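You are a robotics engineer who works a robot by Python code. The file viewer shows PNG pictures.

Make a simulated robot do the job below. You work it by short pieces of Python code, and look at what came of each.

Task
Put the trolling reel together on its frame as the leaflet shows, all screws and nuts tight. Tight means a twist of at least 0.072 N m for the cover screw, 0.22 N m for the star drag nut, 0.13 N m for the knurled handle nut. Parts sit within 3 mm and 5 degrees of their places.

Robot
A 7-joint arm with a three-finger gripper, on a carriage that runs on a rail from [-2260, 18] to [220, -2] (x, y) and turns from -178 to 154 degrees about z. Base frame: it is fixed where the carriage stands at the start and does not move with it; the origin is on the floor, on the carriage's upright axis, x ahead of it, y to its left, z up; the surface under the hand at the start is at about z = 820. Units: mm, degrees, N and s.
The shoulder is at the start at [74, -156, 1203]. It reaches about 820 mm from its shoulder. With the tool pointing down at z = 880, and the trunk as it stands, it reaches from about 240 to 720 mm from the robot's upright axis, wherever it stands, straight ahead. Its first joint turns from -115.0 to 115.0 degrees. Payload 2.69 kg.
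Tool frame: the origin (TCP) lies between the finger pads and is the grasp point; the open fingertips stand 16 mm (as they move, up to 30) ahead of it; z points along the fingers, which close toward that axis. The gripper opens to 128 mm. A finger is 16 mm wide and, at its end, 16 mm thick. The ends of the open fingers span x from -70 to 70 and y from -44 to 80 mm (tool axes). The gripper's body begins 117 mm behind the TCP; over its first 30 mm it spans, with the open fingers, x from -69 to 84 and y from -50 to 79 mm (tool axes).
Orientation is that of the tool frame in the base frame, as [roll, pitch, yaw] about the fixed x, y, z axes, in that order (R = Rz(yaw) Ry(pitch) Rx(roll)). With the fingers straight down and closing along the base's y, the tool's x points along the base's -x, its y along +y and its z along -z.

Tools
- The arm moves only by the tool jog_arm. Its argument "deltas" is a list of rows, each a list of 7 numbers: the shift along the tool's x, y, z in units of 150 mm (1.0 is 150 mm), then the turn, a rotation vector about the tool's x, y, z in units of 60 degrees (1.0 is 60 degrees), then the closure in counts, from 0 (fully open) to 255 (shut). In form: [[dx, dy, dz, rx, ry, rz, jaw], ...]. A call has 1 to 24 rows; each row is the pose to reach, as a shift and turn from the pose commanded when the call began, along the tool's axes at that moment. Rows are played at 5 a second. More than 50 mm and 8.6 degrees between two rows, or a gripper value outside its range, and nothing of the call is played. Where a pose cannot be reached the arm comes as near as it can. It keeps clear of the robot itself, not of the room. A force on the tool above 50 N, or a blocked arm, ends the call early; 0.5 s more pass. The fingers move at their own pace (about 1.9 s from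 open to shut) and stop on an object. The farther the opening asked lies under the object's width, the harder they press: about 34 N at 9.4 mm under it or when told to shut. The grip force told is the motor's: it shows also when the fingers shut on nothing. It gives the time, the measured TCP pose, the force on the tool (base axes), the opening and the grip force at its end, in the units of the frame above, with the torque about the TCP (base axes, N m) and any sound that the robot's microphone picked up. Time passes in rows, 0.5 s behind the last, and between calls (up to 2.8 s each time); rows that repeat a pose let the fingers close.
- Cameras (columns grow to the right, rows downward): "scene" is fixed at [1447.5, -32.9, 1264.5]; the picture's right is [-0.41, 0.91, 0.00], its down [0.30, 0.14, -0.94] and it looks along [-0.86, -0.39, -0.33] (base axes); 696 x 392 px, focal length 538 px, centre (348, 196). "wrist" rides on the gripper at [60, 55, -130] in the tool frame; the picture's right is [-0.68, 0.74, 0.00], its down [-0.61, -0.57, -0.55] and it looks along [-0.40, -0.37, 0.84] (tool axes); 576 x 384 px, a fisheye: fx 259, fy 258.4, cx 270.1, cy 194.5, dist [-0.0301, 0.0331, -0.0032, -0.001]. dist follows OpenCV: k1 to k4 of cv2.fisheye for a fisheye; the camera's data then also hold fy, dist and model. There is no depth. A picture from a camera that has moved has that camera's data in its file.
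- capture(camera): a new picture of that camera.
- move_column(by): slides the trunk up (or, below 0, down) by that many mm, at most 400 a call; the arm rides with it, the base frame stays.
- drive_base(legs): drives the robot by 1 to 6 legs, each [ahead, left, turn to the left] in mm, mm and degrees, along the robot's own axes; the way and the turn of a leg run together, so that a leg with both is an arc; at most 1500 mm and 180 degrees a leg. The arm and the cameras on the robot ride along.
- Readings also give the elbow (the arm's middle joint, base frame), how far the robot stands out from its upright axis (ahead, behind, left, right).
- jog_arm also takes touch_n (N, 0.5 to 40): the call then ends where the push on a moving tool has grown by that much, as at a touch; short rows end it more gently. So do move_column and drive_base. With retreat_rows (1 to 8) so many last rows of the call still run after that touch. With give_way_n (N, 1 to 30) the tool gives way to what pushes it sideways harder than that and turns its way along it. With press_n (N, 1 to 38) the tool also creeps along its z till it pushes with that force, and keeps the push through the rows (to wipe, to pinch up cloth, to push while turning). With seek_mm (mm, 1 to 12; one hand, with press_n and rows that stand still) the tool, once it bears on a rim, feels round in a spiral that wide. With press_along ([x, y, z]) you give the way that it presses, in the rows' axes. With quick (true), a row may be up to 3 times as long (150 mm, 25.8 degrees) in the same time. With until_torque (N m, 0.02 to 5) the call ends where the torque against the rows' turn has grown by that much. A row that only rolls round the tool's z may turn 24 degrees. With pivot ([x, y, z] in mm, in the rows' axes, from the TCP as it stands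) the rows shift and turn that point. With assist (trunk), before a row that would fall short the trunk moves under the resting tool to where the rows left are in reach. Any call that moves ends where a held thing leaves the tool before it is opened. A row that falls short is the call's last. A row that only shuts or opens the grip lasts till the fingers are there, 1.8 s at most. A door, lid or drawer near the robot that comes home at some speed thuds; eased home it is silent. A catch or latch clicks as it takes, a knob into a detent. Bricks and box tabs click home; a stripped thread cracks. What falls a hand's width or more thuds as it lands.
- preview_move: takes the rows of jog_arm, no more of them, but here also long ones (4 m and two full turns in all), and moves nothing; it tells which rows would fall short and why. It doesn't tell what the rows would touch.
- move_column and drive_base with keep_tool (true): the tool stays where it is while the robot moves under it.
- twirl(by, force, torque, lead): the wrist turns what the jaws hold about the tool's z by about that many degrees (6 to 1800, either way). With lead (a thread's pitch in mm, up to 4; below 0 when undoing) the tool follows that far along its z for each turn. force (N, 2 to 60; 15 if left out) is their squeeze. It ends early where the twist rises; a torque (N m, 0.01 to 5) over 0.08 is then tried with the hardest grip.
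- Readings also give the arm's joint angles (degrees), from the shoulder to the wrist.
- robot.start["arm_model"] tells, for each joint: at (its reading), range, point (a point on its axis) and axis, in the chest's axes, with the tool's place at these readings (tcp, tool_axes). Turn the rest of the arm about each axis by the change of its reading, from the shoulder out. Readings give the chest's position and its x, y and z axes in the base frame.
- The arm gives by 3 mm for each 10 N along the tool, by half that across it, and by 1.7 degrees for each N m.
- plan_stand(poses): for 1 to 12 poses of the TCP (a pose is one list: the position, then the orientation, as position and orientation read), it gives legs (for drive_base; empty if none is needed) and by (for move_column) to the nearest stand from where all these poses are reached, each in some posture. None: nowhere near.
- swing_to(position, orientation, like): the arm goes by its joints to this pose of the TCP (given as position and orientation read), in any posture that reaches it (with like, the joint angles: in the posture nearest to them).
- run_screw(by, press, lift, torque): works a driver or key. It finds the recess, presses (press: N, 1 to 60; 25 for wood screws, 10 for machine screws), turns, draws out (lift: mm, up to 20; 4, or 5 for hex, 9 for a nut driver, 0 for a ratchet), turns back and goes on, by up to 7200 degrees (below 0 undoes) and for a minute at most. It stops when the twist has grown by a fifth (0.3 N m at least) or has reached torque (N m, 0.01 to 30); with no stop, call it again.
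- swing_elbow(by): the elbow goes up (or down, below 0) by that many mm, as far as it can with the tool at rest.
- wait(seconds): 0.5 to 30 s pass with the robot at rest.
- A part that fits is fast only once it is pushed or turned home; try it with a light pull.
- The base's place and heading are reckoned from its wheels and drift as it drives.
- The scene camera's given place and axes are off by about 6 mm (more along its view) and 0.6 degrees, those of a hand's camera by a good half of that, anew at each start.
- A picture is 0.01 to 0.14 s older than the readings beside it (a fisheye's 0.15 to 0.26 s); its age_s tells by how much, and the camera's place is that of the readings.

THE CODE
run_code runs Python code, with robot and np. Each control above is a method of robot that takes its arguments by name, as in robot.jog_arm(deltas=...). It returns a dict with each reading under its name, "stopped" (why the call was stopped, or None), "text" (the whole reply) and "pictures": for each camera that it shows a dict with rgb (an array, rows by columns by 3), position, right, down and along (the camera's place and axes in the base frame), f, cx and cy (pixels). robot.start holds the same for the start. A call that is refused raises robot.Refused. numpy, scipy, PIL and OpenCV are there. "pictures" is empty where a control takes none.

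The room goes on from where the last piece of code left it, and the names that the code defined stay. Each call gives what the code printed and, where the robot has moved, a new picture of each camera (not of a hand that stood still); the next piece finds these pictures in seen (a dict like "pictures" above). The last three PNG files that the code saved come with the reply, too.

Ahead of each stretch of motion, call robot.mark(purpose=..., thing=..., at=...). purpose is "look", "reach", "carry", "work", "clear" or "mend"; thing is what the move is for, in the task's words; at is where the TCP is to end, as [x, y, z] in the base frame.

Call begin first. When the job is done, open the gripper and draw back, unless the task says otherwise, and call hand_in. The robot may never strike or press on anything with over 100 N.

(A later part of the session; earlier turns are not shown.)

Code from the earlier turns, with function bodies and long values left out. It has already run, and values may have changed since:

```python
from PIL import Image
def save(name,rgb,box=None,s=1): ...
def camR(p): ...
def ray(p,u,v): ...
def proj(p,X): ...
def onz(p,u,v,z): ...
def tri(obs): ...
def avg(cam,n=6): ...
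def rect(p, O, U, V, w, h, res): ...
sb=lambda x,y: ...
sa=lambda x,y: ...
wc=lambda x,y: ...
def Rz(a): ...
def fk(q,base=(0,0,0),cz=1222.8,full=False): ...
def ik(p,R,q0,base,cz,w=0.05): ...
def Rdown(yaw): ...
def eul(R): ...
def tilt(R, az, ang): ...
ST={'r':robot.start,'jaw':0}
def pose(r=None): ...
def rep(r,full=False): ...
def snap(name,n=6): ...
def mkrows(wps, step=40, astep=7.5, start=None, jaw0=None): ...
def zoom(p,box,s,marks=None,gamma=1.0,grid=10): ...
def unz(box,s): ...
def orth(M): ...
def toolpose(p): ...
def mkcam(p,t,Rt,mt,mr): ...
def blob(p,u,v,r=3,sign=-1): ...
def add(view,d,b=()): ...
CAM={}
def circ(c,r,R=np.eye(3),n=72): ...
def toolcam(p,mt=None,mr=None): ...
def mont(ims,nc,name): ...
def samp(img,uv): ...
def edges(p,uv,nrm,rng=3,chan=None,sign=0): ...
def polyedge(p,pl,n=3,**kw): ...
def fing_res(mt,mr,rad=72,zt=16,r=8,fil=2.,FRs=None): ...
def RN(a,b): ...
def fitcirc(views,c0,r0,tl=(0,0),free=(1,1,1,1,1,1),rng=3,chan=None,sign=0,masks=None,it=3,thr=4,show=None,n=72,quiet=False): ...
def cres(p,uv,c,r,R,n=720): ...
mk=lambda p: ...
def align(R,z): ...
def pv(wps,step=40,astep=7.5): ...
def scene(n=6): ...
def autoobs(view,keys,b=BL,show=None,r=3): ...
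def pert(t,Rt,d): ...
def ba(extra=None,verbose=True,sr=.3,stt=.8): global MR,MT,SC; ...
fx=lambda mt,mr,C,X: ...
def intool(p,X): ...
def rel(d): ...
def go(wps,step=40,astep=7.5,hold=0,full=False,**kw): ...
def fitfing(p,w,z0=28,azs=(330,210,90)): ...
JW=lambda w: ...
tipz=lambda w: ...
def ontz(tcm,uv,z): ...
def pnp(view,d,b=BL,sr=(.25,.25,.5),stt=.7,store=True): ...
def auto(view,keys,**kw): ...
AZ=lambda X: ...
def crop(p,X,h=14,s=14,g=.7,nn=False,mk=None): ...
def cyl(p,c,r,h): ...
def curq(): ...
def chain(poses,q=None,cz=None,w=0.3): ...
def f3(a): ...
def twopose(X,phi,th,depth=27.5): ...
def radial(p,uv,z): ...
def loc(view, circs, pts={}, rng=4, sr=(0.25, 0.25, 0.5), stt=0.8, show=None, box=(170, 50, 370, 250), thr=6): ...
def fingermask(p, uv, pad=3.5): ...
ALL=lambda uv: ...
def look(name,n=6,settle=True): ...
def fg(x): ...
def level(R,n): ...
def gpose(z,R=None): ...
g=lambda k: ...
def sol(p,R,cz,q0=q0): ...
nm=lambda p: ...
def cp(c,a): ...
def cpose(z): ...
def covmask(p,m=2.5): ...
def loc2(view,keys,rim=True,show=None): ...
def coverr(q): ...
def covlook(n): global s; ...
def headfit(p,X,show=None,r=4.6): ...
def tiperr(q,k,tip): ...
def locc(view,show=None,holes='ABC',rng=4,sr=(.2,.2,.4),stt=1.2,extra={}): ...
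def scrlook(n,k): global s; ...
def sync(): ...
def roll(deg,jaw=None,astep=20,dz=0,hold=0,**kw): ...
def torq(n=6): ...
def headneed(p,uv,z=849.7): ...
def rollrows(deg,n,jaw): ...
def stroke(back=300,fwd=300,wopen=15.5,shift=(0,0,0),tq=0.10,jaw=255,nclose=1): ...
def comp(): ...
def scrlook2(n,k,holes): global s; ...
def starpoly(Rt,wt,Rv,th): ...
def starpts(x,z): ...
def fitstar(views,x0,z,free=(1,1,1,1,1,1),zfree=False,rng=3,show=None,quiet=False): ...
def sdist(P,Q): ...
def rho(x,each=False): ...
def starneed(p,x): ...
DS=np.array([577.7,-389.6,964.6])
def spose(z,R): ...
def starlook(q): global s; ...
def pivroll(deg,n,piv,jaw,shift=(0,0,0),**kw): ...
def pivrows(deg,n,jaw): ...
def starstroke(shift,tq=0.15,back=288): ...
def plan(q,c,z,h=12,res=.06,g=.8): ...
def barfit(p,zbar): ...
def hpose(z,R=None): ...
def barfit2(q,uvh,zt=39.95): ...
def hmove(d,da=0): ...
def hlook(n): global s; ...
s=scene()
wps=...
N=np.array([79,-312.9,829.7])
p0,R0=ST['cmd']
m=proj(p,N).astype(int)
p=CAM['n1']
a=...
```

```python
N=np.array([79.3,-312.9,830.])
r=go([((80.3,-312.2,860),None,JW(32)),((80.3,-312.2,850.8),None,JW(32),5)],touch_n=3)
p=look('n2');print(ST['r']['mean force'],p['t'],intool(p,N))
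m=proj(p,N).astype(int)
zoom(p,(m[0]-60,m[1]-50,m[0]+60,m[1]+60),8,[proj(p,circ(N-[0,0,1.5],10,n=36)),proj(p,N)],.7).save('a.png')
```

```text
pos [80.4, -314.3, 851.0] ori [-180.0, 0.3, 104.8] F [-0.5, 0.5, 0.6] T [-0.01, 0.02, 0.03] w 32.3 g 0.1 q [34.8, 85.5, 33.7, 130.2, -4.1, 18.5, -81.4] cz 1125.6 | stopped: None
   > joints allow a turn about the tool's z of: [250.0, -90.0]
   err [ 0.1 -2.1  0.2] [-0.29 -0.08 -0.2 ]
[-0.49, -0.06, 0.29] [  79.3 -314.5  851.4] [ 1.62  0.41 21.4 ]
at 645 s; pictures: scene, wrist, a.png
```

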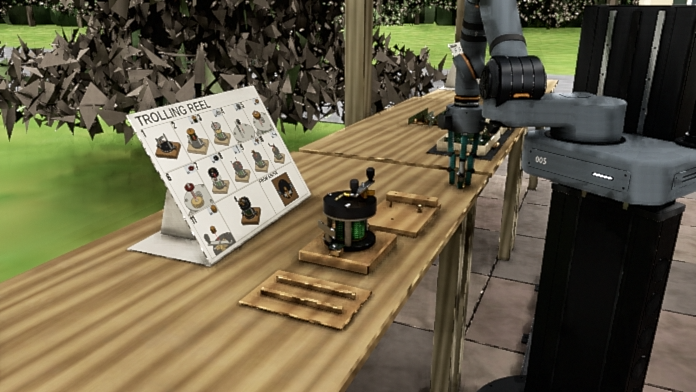

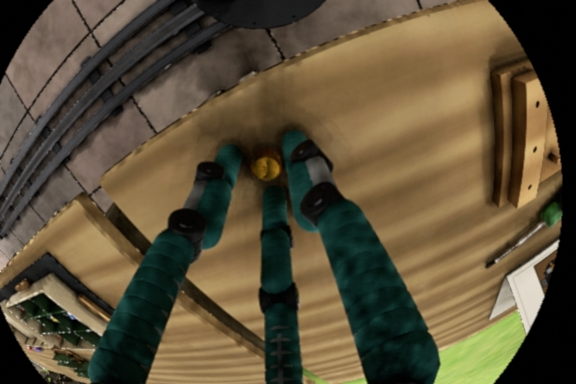

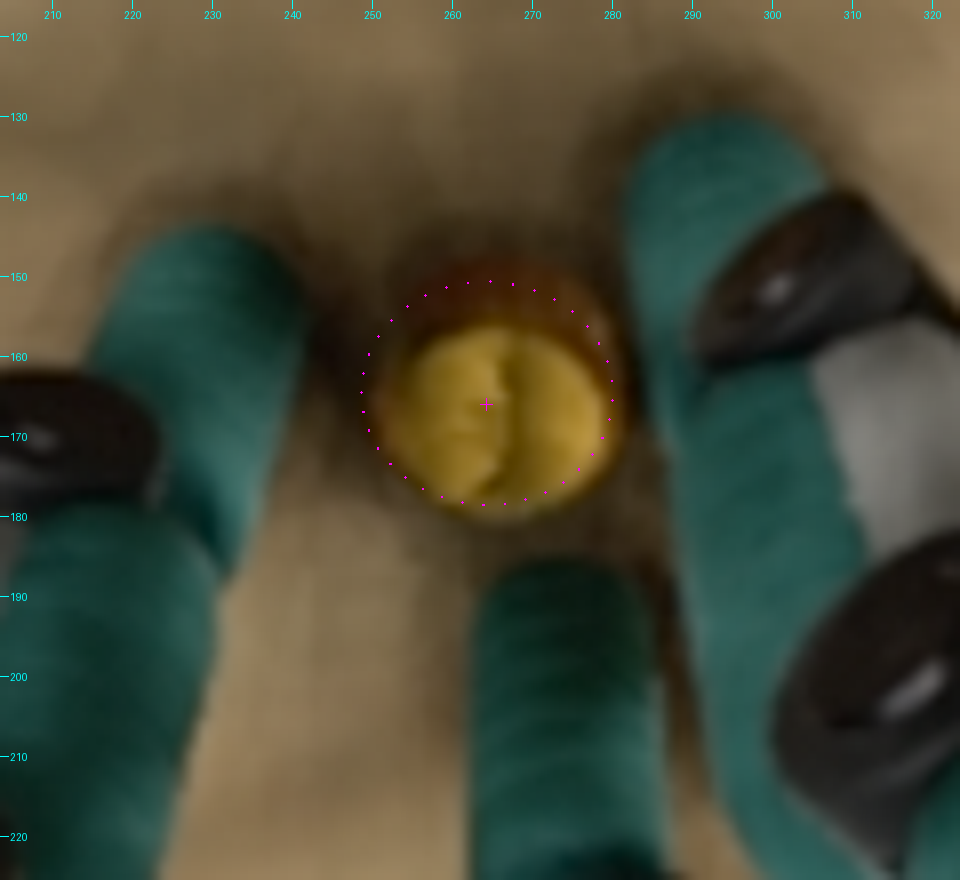

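```python
p0,R0=ST['cmd']
r=go([(p0+[0,0.4,-0.7],None,JW(23)),(None,None,JW(17)),(None,None,JW(10))],hold=1)
p=look('n3');print(ST['r']['mean force'],p['t'],intool(p,N),ST['r']['gripper_width'],ST['r']['grasp_force'])
m=proj(p,N).astype(int)
zoom(p,(m[0]-40,m[1]-35,m[0]+40,m[1]+35),12,[proj(p,circ(N-[0,0,1.5],10,n=36)),proj(p,N)],.7).save('a.png')
```

```text
pos [80.3, -312.8, 850.3] ori [-180.0, 0.3, 104.8] F [0.9, 0.2, -0.1] T [0.03, 0.01, 0.02] w 18.3 g 19.7 q [34.7, 85.8, 33.8, 130.6, -3.9, 18.0, -81.6] cz 1125.6 | stopped: None
   > mean force: [-0.13, 0.09, 0.44]
   > joints allow a turn about the tool's z of: [250.0, -90.0]
   err [ 0.  -1.   0.2] [-0.29 -0.08 -0.2 ]
[-0.14, -0.01, -0.13] [  79.82 -312.05  850.73] [-0.6  -0.72 20.73] 18.3 19.6
at 648 s; pictures: scene, wrist, a.png
```

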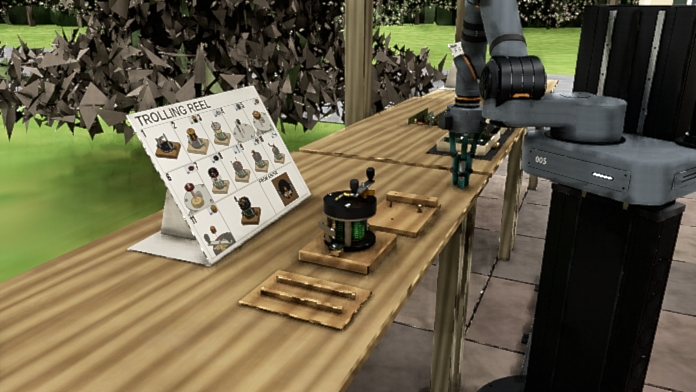

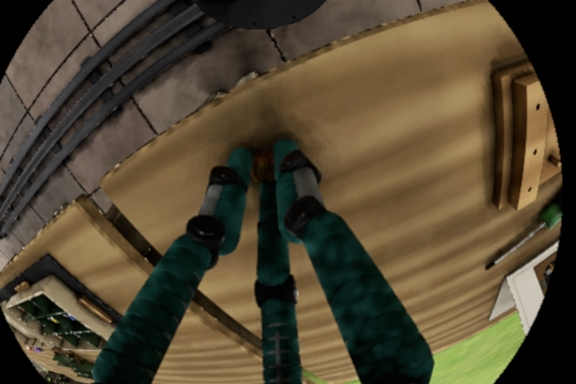

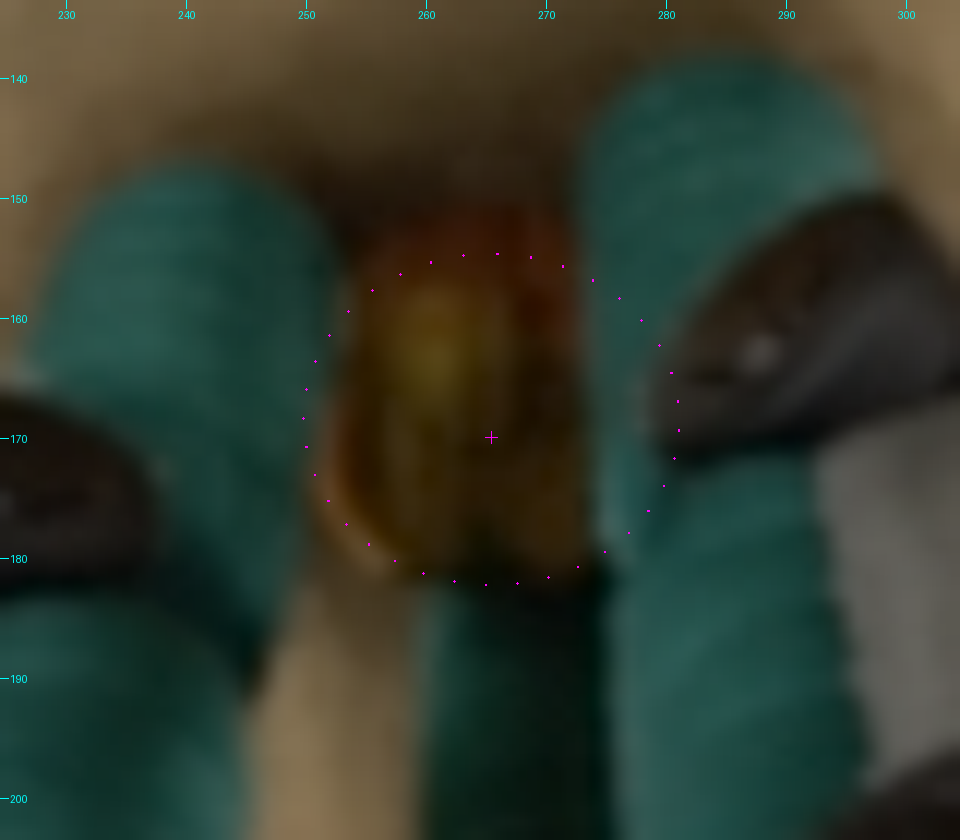

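```python
Nt=np.array([-0.05,-0.55,30.2])   # nut bottom centre in tool
Rf=Rdown(262);tg=np.r_[DS[:2],0]-Rf@np.r_[Nt[:2],0];print(tg)
robot.mark(purpose='carry',thing='knurled handle nut',at=[float(tg[0]),float(tg[1]),992])
p0,R0=ST['cmd']
wps=[(p0+[2,-1,22],Rdown(108),None,22),((150,-330,940),Rdown(135),None),((400,-372,1032),Rdown(205),None),((555,-388,1036),Rdown(253),None),((tg[0],tg[1],1028),Rf,None,25)]
print(len(mkrows(wps,astep=8.2,start=ST['cmd'])));pv(wps,astep=8.2)
```

```text
[ 577.15 -389.57    0.  ]
23
every row is in reach
at 648 s; pictures: scene, wrist
```

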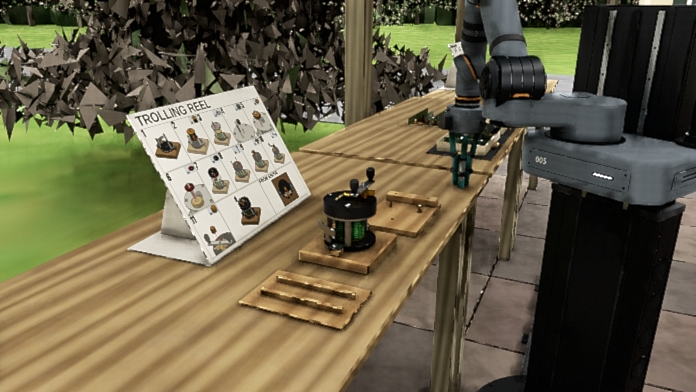

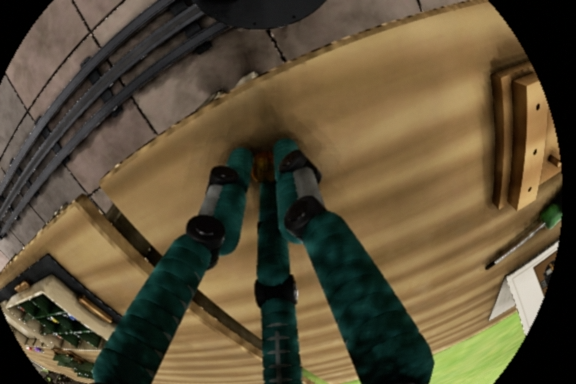

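```python
r=go(wps,astep=8.2)
p=look('n4');q=locc('n4',holes='',show='b.png');H=q['t']+q['Rtool']@Nt
print('nut bottom',H.round(2),'need',(DS-H).round(2))
m=proj(q,DS).astype(int)
a=zoom(q,(m[0]-70,m[1]-50,m[0]+70,m[1]+70),7,[proj(q,DS),proj(q,circ(DS,2,n=20)),proj(q,circ(H,10,n=36))],.7);a.save('a.png')
s=scene();zoom(s,(335,150,395,210),15,[proj(s,H),proj(s,DS)],.6,grid=5).save('c.png')
```

```text
pos [577.5, -388.6, 1027.0] ori [179.9, 0.0, -97.8] F [-0.2, 0.7, -0.2] T [-0.03, -0.01, 0.0] w 18.3 g 20.3 q [1.3, 24.3, 14.7, 105.5, -19.6, 70.4, -158.3] cz 1125.6 | stopped: None
   > joints allow a turn about the tool's z of: [350.0, -20.0]
   err [ 0.4  1.  -1. ] [0.01 0.1  0.2 ]
loc n4 true [ 577.85 -389.32 1029.91] [179.95   0.02 -97.92] bias [ 0.52 -0.28  1.99] [-0.03 -0.06  0.01] edges 83 0.11 {}
nut bottom [ 578.37 -389.33  999.71] need [ -0.67  -0.27 -35.11]
at 653 s; pictures: scene, wrist, b.png, a.png, c.png
```

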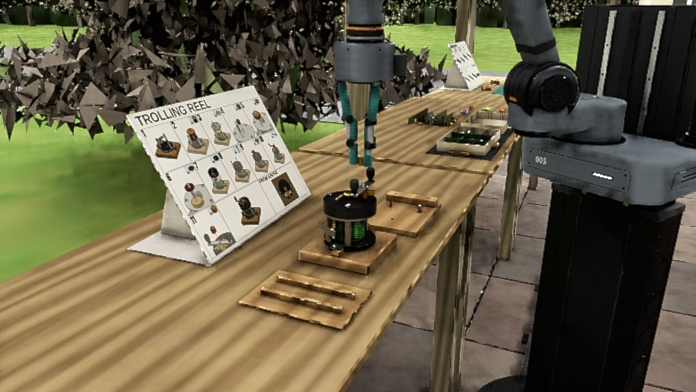

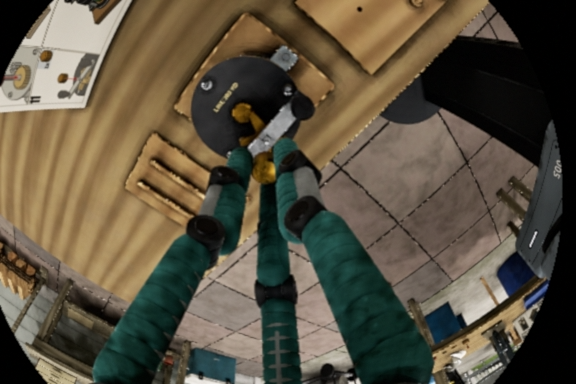

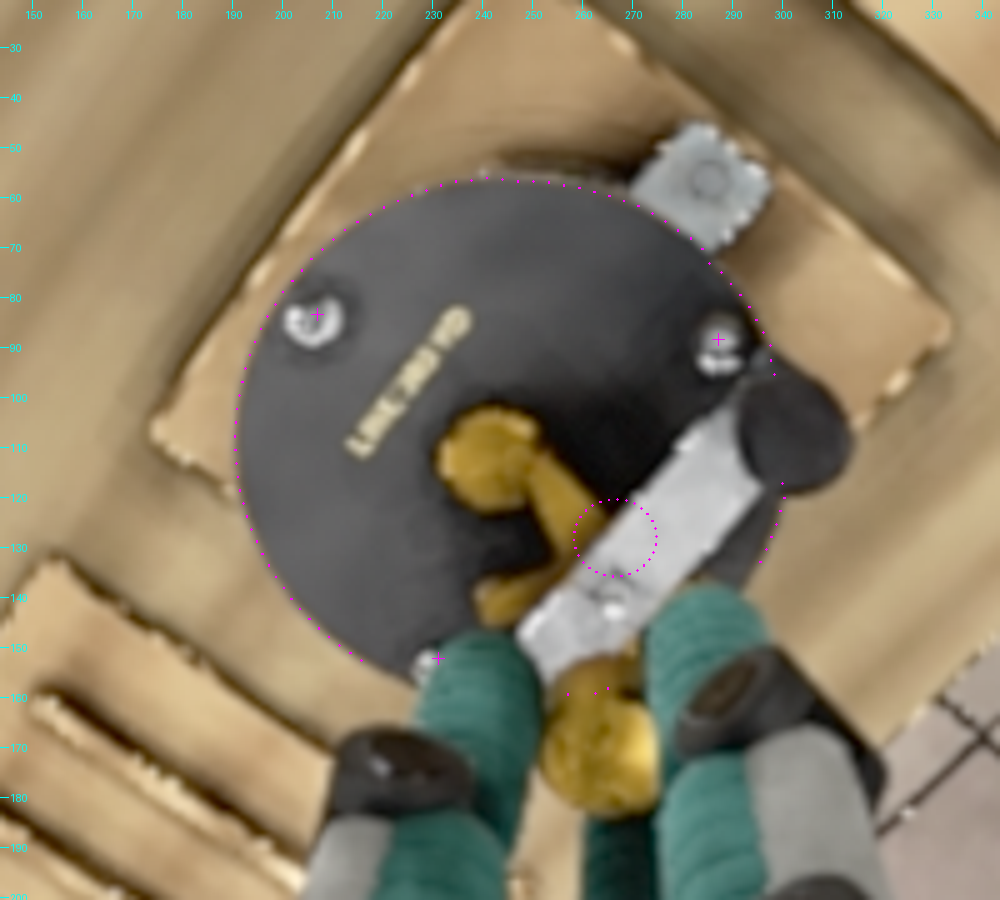

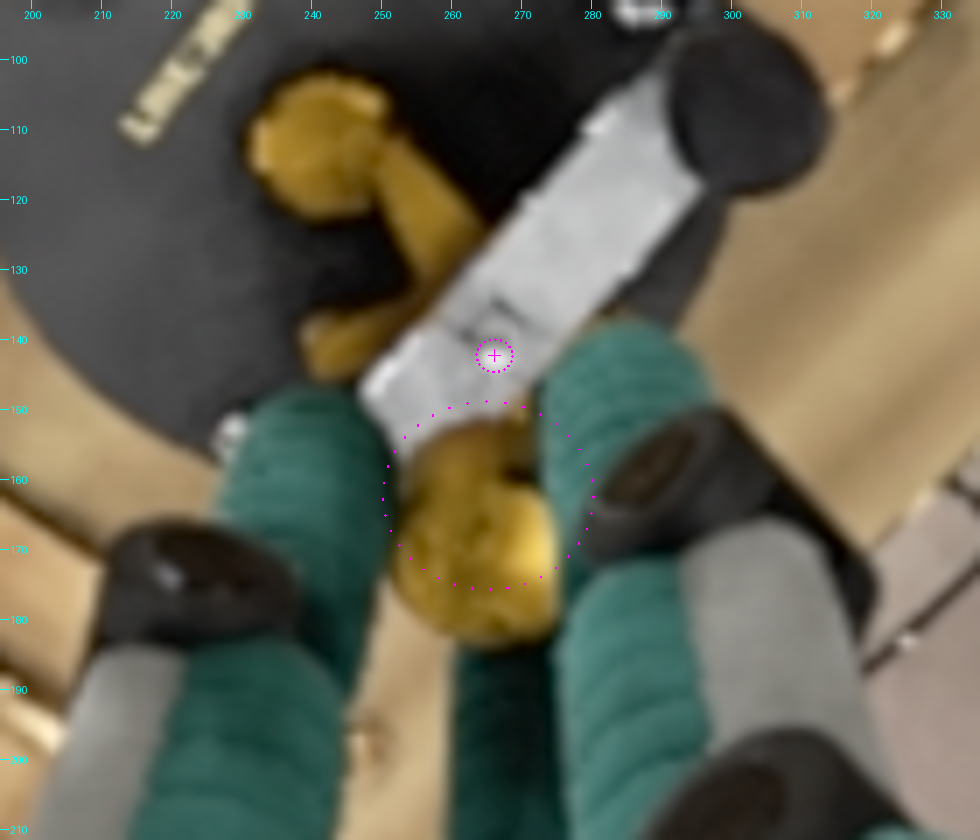

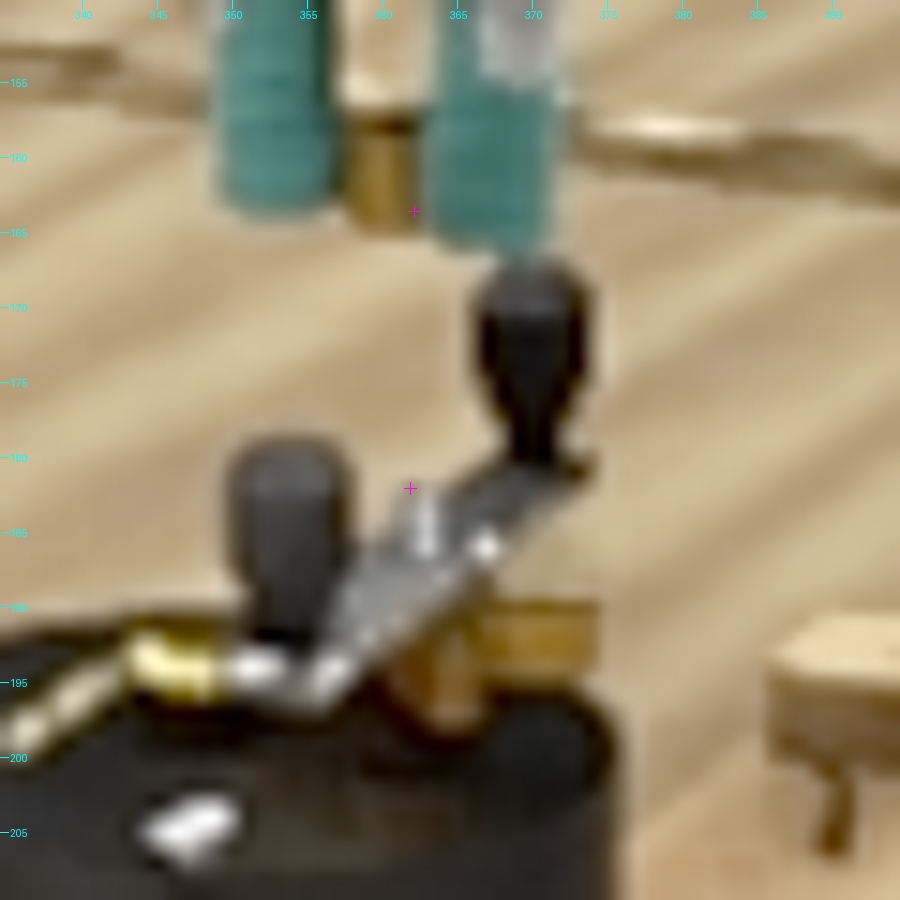

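```python
p=CAM['n4'];tc=toolcam(p)
ims=[]
for (c,rr,h) in (([-0.05,-0.55],9.1,12),([-0.5,-1.0],9.1,11)):
    ims.append(zoom(tc,(245,143,290,190),14,[proj(tc,circ(np.r_[c,30.2],rr,n=60)),proj(tc,circ(np.r_[c,30.2-h],rr,n=60))],.7,grid=5))
mont(ims,2,'a.png')
for uv,z in (((265,151.5),30.2),((257,154.3),30.2),((251,170),20),((265,183.5),19),((256,180),19)):
    X=onz(tc,*uv,z);print(X.round(2),np.linalg.norm(X[:2]-[-.05,-.55]).round(2))
# knob location
q=p
print(onz(q,302.5,108.5,982),fitcirc([q],onz(q,302.5,108.5,980),8.5,free=(1,1,0,1,0,0),show='b.png'))
```

```text
[ 6.    4.88 30.2 ] 8.13
[ 8.08 -0.33 30.2 ] 8.14
[ 5.82 -7.17 20.  ] 8.85
[-7.01 -7.05 19.  ] 9.53
[-1.2 -9.5 19. ] 9.02
circle [ 536.8  -390.58  980.      8.63    0.      0.  ] n 70 mad 0.36
[ 536.82 -390.85  982.  ] [ 536.8  -390.58  980.      8.63    0.      0.  ]
at 653 s; pictures: a.png, b.png
```

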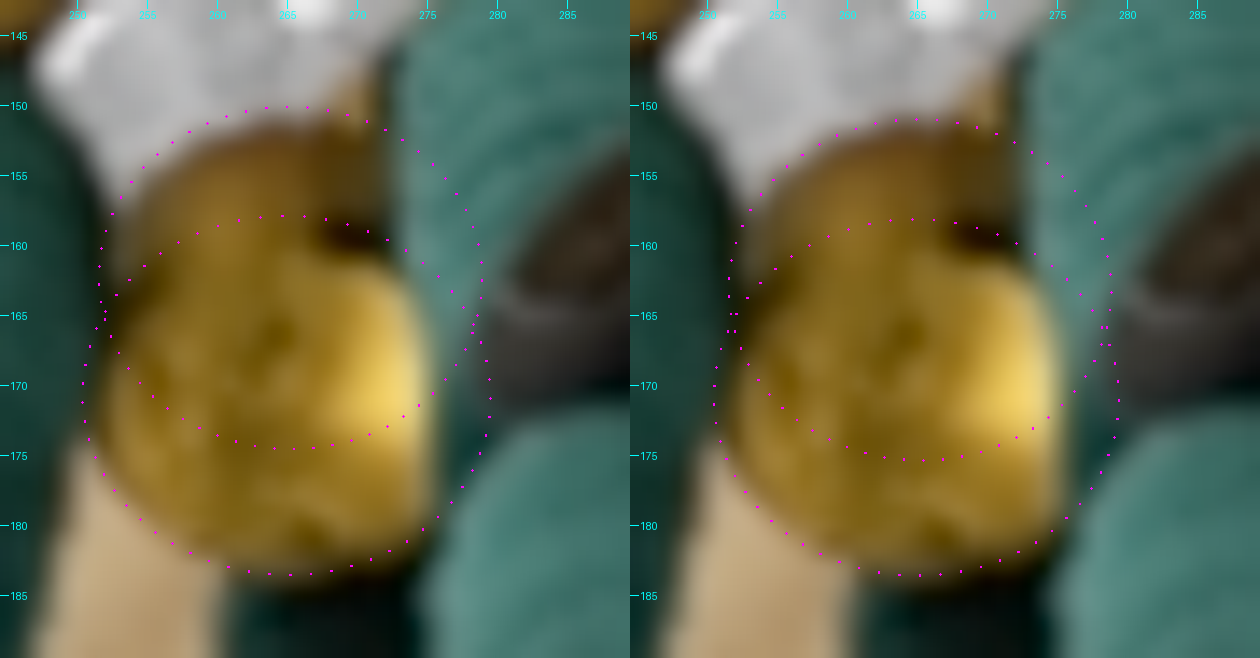

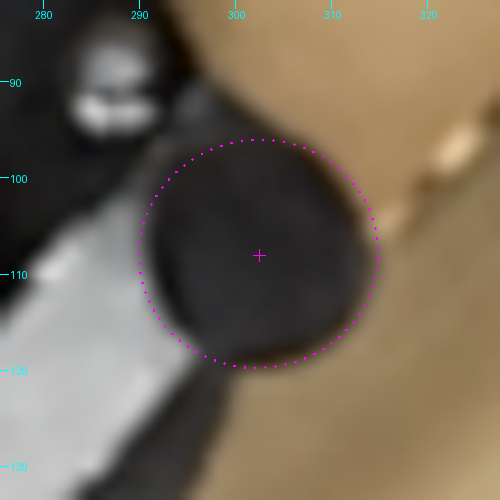

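```python
Nt=np.array([-0.25,-0.7,30.2])
def nlook(n):
    p=look(n);print(ST['r']['mean force'],'w',ST['r']['gripper_width']);q=locc(n,holes='');H=q['t']+q['Rtool']@Nt
    print('nut bottom',H.round(2),'need',(DS-H).round(2))
    a=zoom(q,(235,130,295,190),12,[proj(q,DS),proj(q,circ(H,9,n=36))],.7,grid=5)
    s=scene();b=zoom(s,(338,155,386,203),15,[proj(s,H),proj(s,DS)],.6,grid=5)
    mont([a,b],2,'a.png');return q
p0,R0=ST['cmd']
r=go([((p0[0]-0.6,p0[1]-0.2,998.5),None,None,10)],touch_n=3)
q=nlook('n5')
```

```text
pos [578.1, -390.6, 999.8] ori [179.8, 0.1, -97.9] F [0.1, 0.7, 0.1] T [-0.02, 0.03, 0.01] w 18.3 g 20.1 q [0.7, 25.2, 17.3, 109.0, -17.1, 63.0, -156.1] cz 1125.6 | stopped: None
   > joints allow a turn about the tool's z of: [340.0, -20.0]
   err [ 1.6 -0.8  1.3] [0.13 0.18 0.1 ]
[0.0, 0.03, -0.51] w 18.3
loc n5 true [ 578.21 -390.37 1001.4 ] [179.89  -0.   -97.9 ] bias [-0.38  0.07  1.9 ] [ 0.02  0.03 -0.01] edges 74 0.08 {}
nut bottom [ 578.88 -390.21  971.2 ] need [-1.18  0.61 -6.6 ]
at 655 s; pictures: scene, wrist, a.png
```

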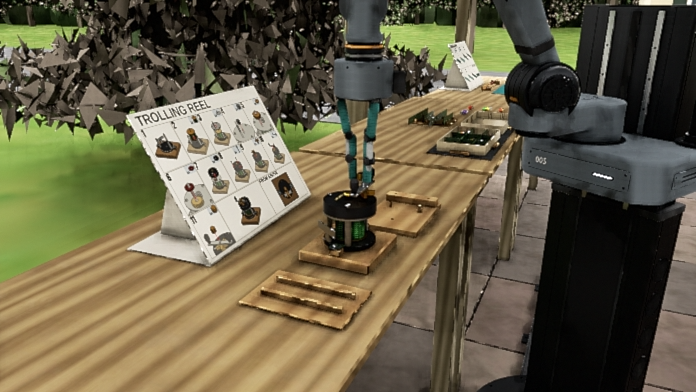

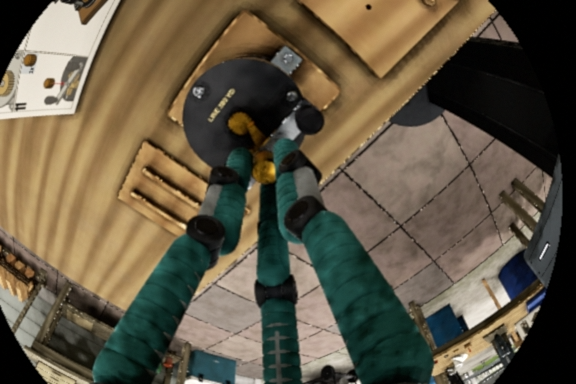

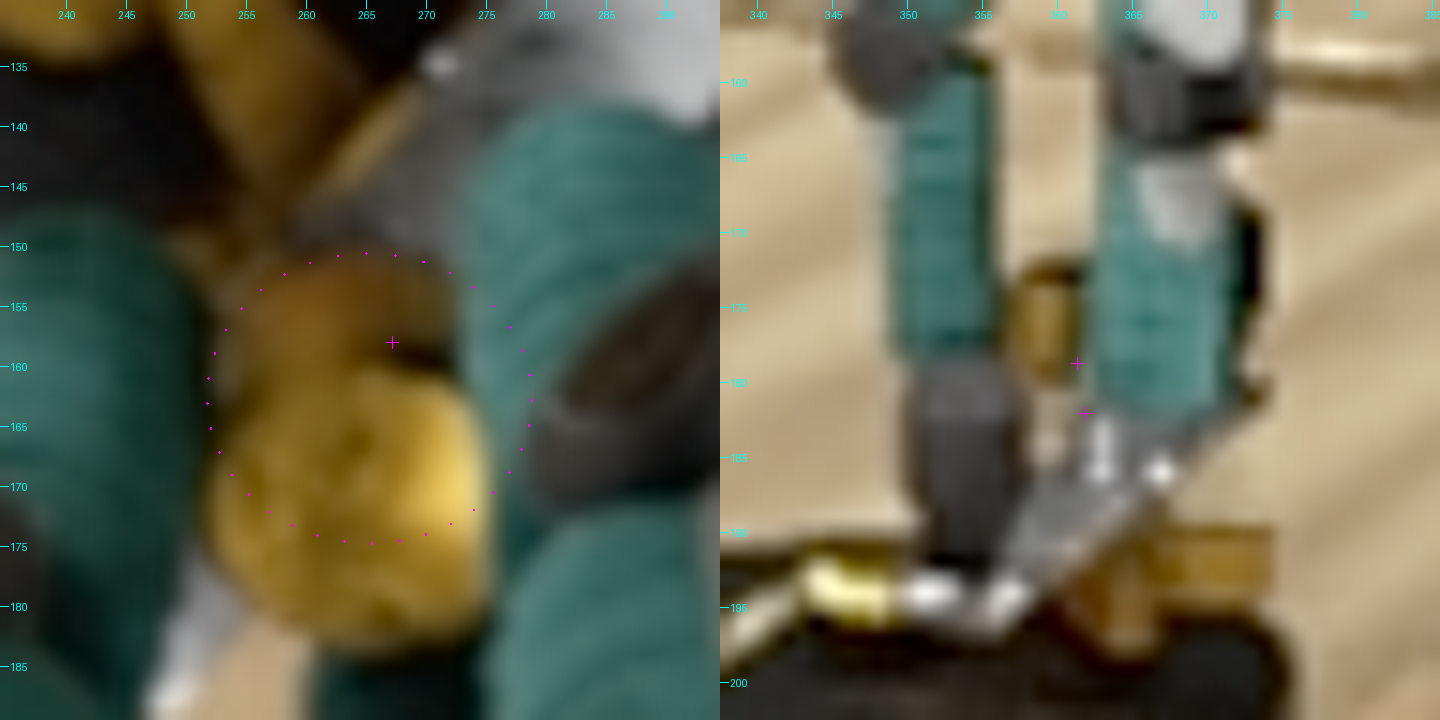

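```python
p0,R0=ST['cmd']
r=go([(p0+[-1.2,0.6,-1.5],None,None),(p0+[-1.2,0.6,-10],None,None,1.2)],touch_n=2.5)
q=nlook('n6')
```

```text
pos [576.5, -389.3, 993.2] ori [179.9, 0.0, -97.9] F [-0.2, 0.4, 1.1] T [0.0, 0.02, 0.01] w 18.3 g 19.7 q [0.6, 25.5, 17.7, 110.1, -16.6, 61.1, -155.7] cz 1125.6 | stopped: stopped in row 8: the force on the tool changed by as much as was asked; the commanded pose now lies on the row's line, as far along as the tool got
   > joints allow a turn about the tool's z of: [340.0, -20.0]
   > stopped in row 8: the force on the tool changed by as much as was asked; the commanded pose now lies on the row's line, as far along as the tool got
   err [ 1.2 -0.1  0. ] [0.01 0.1  0.1 ]
[0.06, 0.03, 0.06] w 18.3
loc n6 true [ 576.84 -390.13  995.09] [179.92  -0.03 -97.9 ] bias [ 0.44 -0.78  1.39] [-0.06 -0.04  0.01] edges 71 0.07 {}
nut bottom [ 577.53 -389.99  964.89] need [ 0.17  0.39 -0.29]
at 658 s; pictures: scene, wrist, a.png
```

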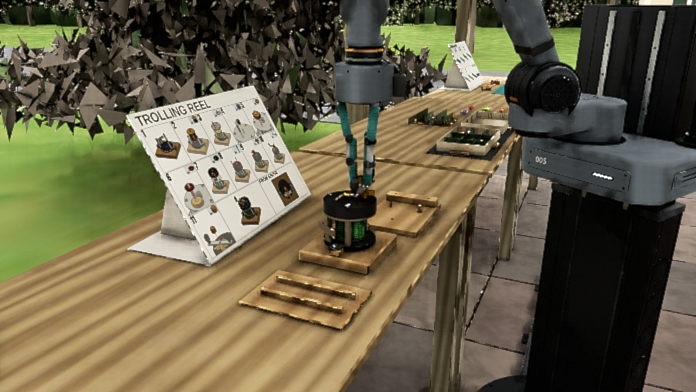

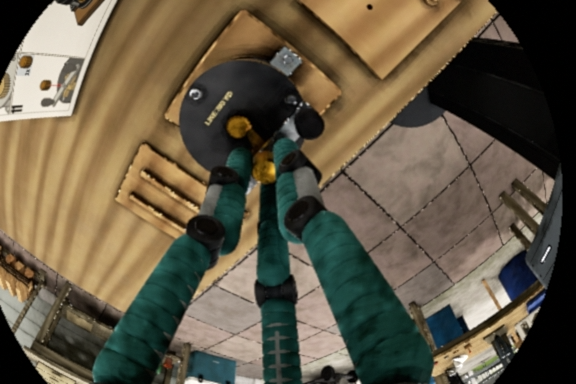

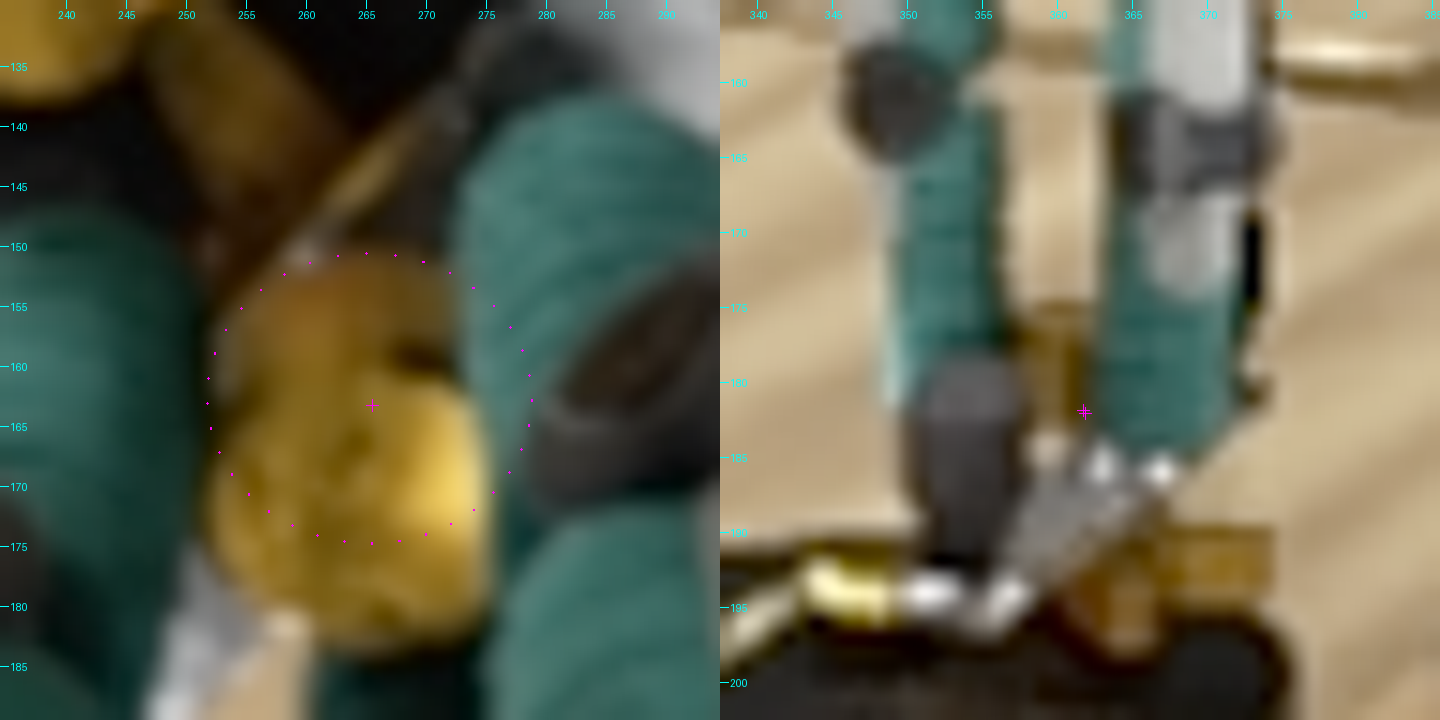

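```python
p0,R0=ST['cmd']
r=go([(p0+[0.2,0.5,0],None,None)],hold=5,press_n=3)
q=nlook('n7')
```

```text
pos [576.0, -389.5, 989.2] ori [180.0, 0.1, -97.9] F [1.8, 0.4, 4.7] T [0.09, -0.03, 0.01] w 18.3 g 20.3 q [0.6, 25.6, 18.2, 110.6, -16.0, 59.9, -155.6] cz 1125.8 | stopped: None
   > mean force: [0.8, 0.08, 0.85]
   > joints allow a turn about the tool's z of: [340.0, -20.0]
   err [ 0.5 -0.8  0.9] [ 0.1  -0.01  0.1 ]
[1.85, 0.24, 5.52] w 18.3
loc n7 true [ 577.17 -389.86  990.44] [-179.89    0.08  -97.89] bias [ 0.78 -0.04  0.68] [-0.01 -0.08  0.02] edges 71 0.09 {}
nut bottom [ 577.96 -389.67  960.24] need [-0.26  0.07  4.36]
at 660 s; pictures: scene, wrist, a.png
```

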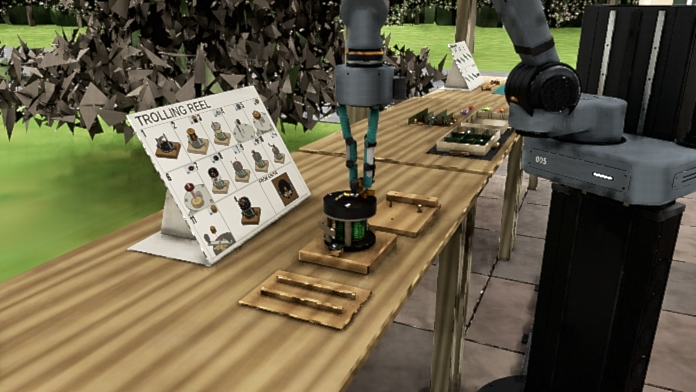

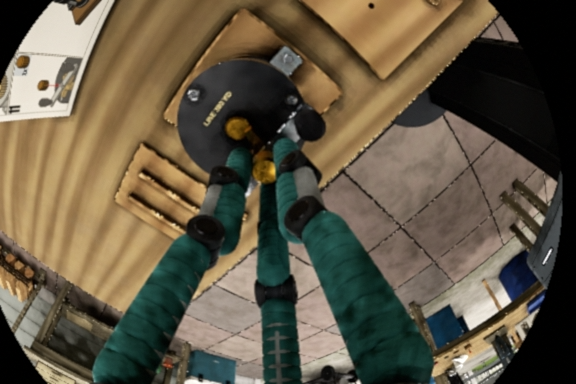

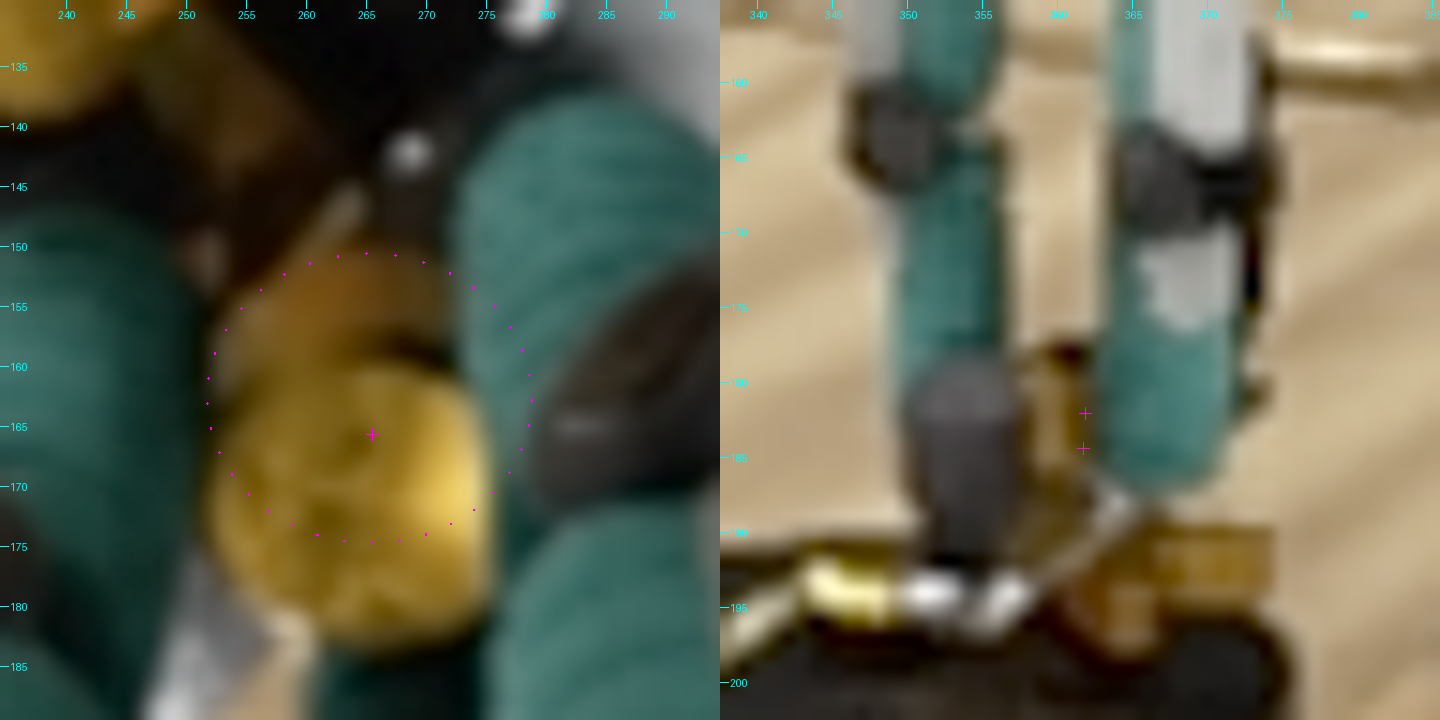

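```python
robot.mark(purpose='work',thing='knurled handle nut',at=[577,-389.5,989])
r=go(rollrows(300,14,JW(8)),astep=24,until_torque=0.10)
q=nlook('n8')
```

```text
pos [576.8, -389.6, 989.0] ori [179.9, 0.2, -38.1] F [-0.8, -0.9, 2.6] T [-0.02, 0.03, 0.0] w 18.3 g 34.5 q [-30.9, 66.4, 29.1, 91.9, -19.4, 69.5, 132.5] cz 1123.3 | stopped: None
   > joints allow a turn about the tool's z of: [40.0, -320.0]
   err [ 1.3 -0.9  0.7] [ 0.04  0.22 -0.1 ]
[-0.15, -0.64, 2.72] w 18.3
loc n8 true [ 577.64 -389.92  990.4 ] [179.86   0.06 -38.29] bias [ 0.66 -1.12  1.8 ] [-0.05 -0.06  0.02] edges 88 0.15 {}
nut bottom [ 577.81 -389.25  960.2 ] need [-0.11 -0.35  4.4 ]
at 664 s; pictures: scene, wrist, a.png
```

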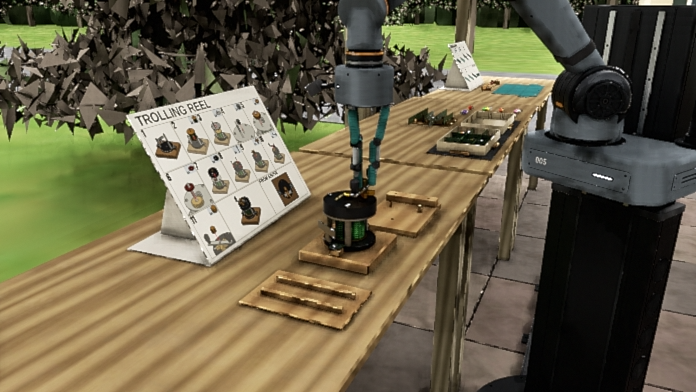

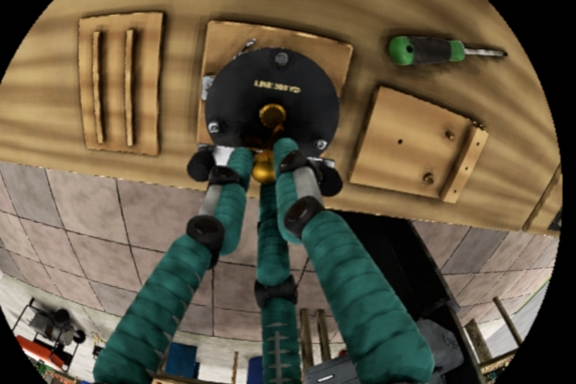

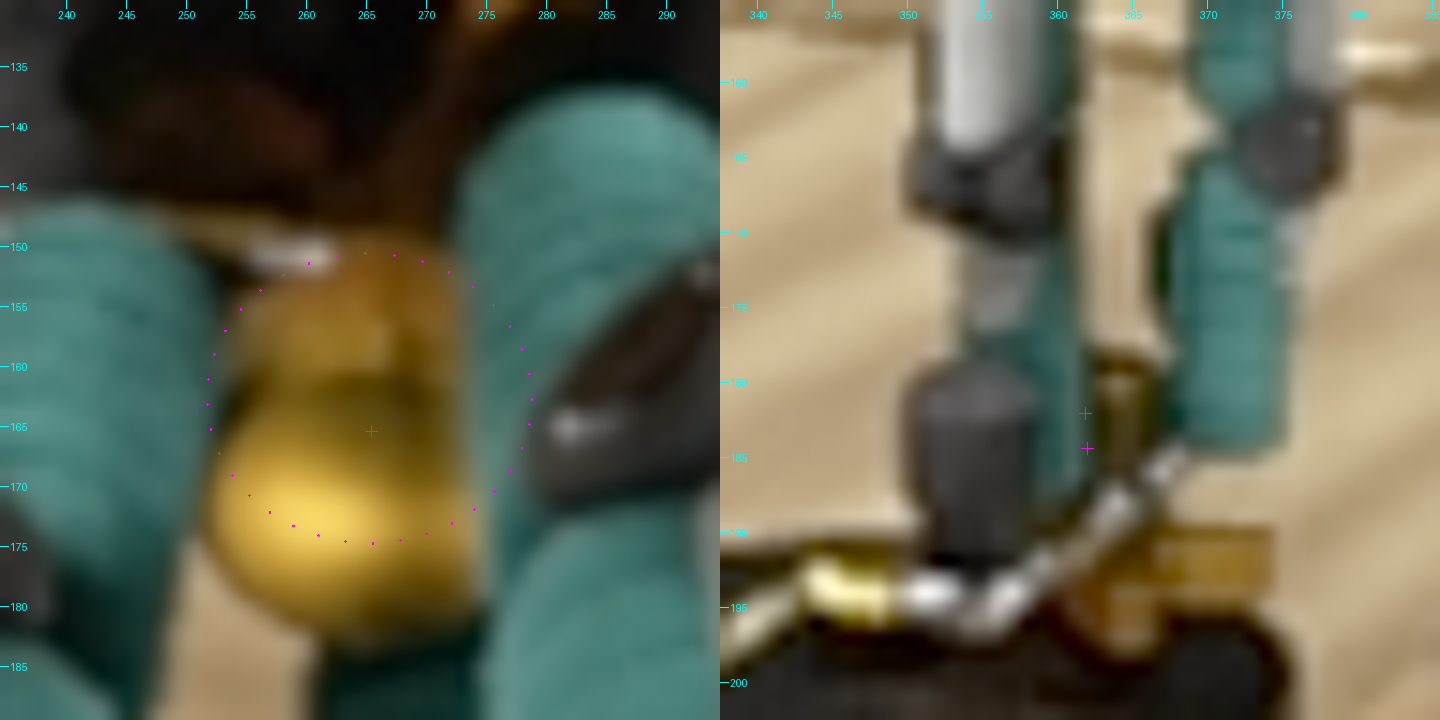

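```python
r=stroke(back=300,fwd=300,wopen=24.5,shift=comp()+[0,0,0.6],tq=0.10,jaw=255)
q=nlook('n9')
```

```text
pos [577.2, -390.4, 987.2] ori [-179.8, -0.2, -98.2] F [1.9, 0.3, -0.2] T [-0.04, -0.06, 0.04] w 18.3 g 30.8 q [0.8, 25.3, 18.1, 111.3, -15.8, 58.9, -154.8] cz 1126.1 | stopped: None
   > joints allow a turn about the tool's z of: [340.0, -20.0]
   err [ 1.7 -1.7 -1.7] [-0.23 -0.17 -0.2 ]
pos [576.1, -389.9, 987.1] ori [-179.8, -0.1, -38.0] F [3.1, 1.2, -0.2] T [0.05, -0.21, 0.0] w 18.3 g 33.7 q [-31.1, 67.0, 29.2, 92.4, -18.5, 68.6, 132.0] cz 1125.3 | stopped: None
   > joints allow a turn about the tool's z of: [40.0, -320.0]
   err [ 0.6 -1.2 -1.8] [ 0.1 -0.2  0. ]
[1.86, 1.13, -0.15] w 18.3
loc n9 true [ 577.8  -390.01  988.36] [-179.78   -0.31  -37.9 ] bias [ 0.4  -0.74  1.31] [-0.07 -0.05  0.01] edges 87 0.07 {}
nut bottom [ 578.24 -389.32  958.16] need [-0.54 -0.28  6.44]
at 672 s; pictures: scene, wrist, a.png
```

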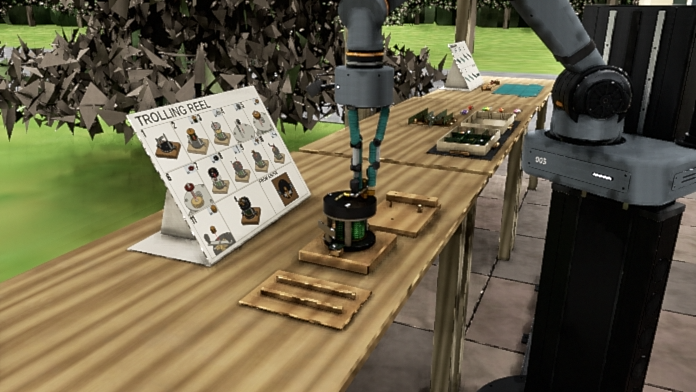

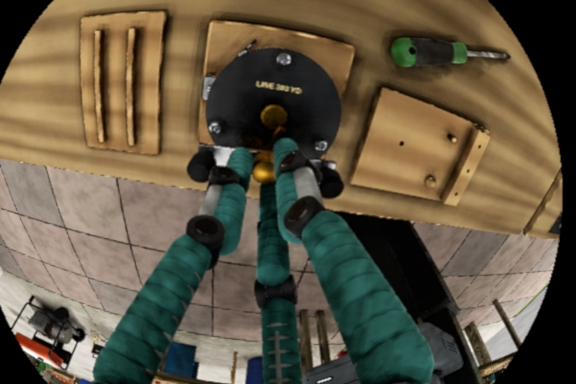

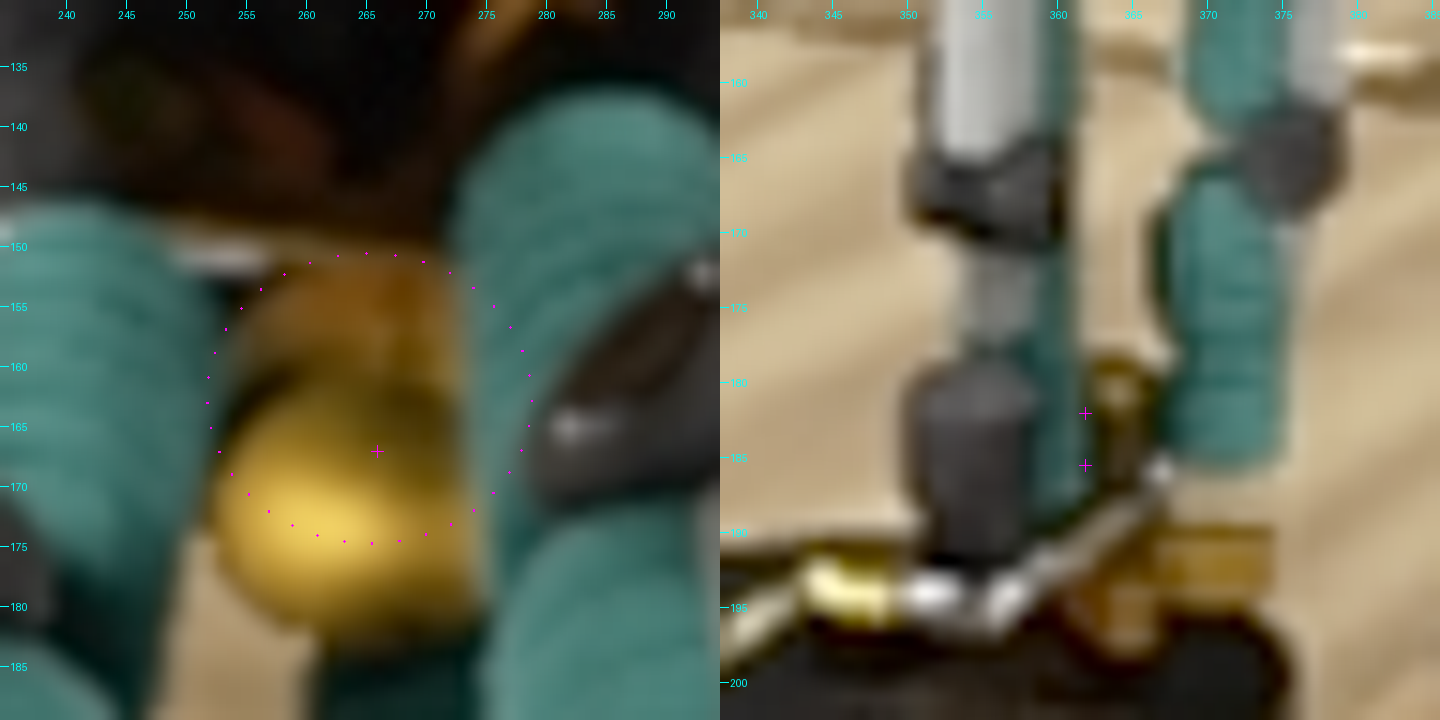

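```python
r=stroke(back=300,fwd=300,wopen=24.5,shift=comp()+[0,0,1.2],tq=0.10,jaw=255)
q=nlook('n10')
```

```text
pos [576.7, -390.0, 989.2] ori [179.8, -0.4, -98.2] F [0.0, 1.0, 0.0] T [0.02, 0.02, -0.01] w 18.3 g 30.1 q [1.1, 24.6, 17.9, 111.3, -16.2, 59.2, -154.4] cz 1125.7 | stopped: None
   > joints allow a turn about the tool's z of: [340.0, -20.0]
   err [ 0.9 -1.4 -0.9] [-0.37  0.25 -0.2 ]
pos [576.0, -390.1, 987.9] ori [179.8, -0.2, -38.1] F [2.0, -1.4, 0.7] T [-0.02, 0.02, -0.04] w 18.3 g 33.8 q [-31.0, 66.7, 28.8, 92.8, -18.7, 68.2, 132.6] cz 1125.2 | stopped: None
   > joints allow a turn about the tool's z of: [40.0, -320.0]
   err [ 0.2 -1.5 -2.2] [-0.28 -0.03 -0.1 ]
[1.1, -1.85, -0.07] w 18.3
loc n10 true [ 577.49 -390.26  989.45] [179.85  -0.42 -37.82] bias [ 1.28 -0.56  1.19] [-0.05 -0.12  0.03] edges 86 0.1 {}
nut bottom [ 577.85 -389.75  959.25] need [-0.15  0.15  5.35]
at 680 s; pictures: scene, wrist, a.png
```

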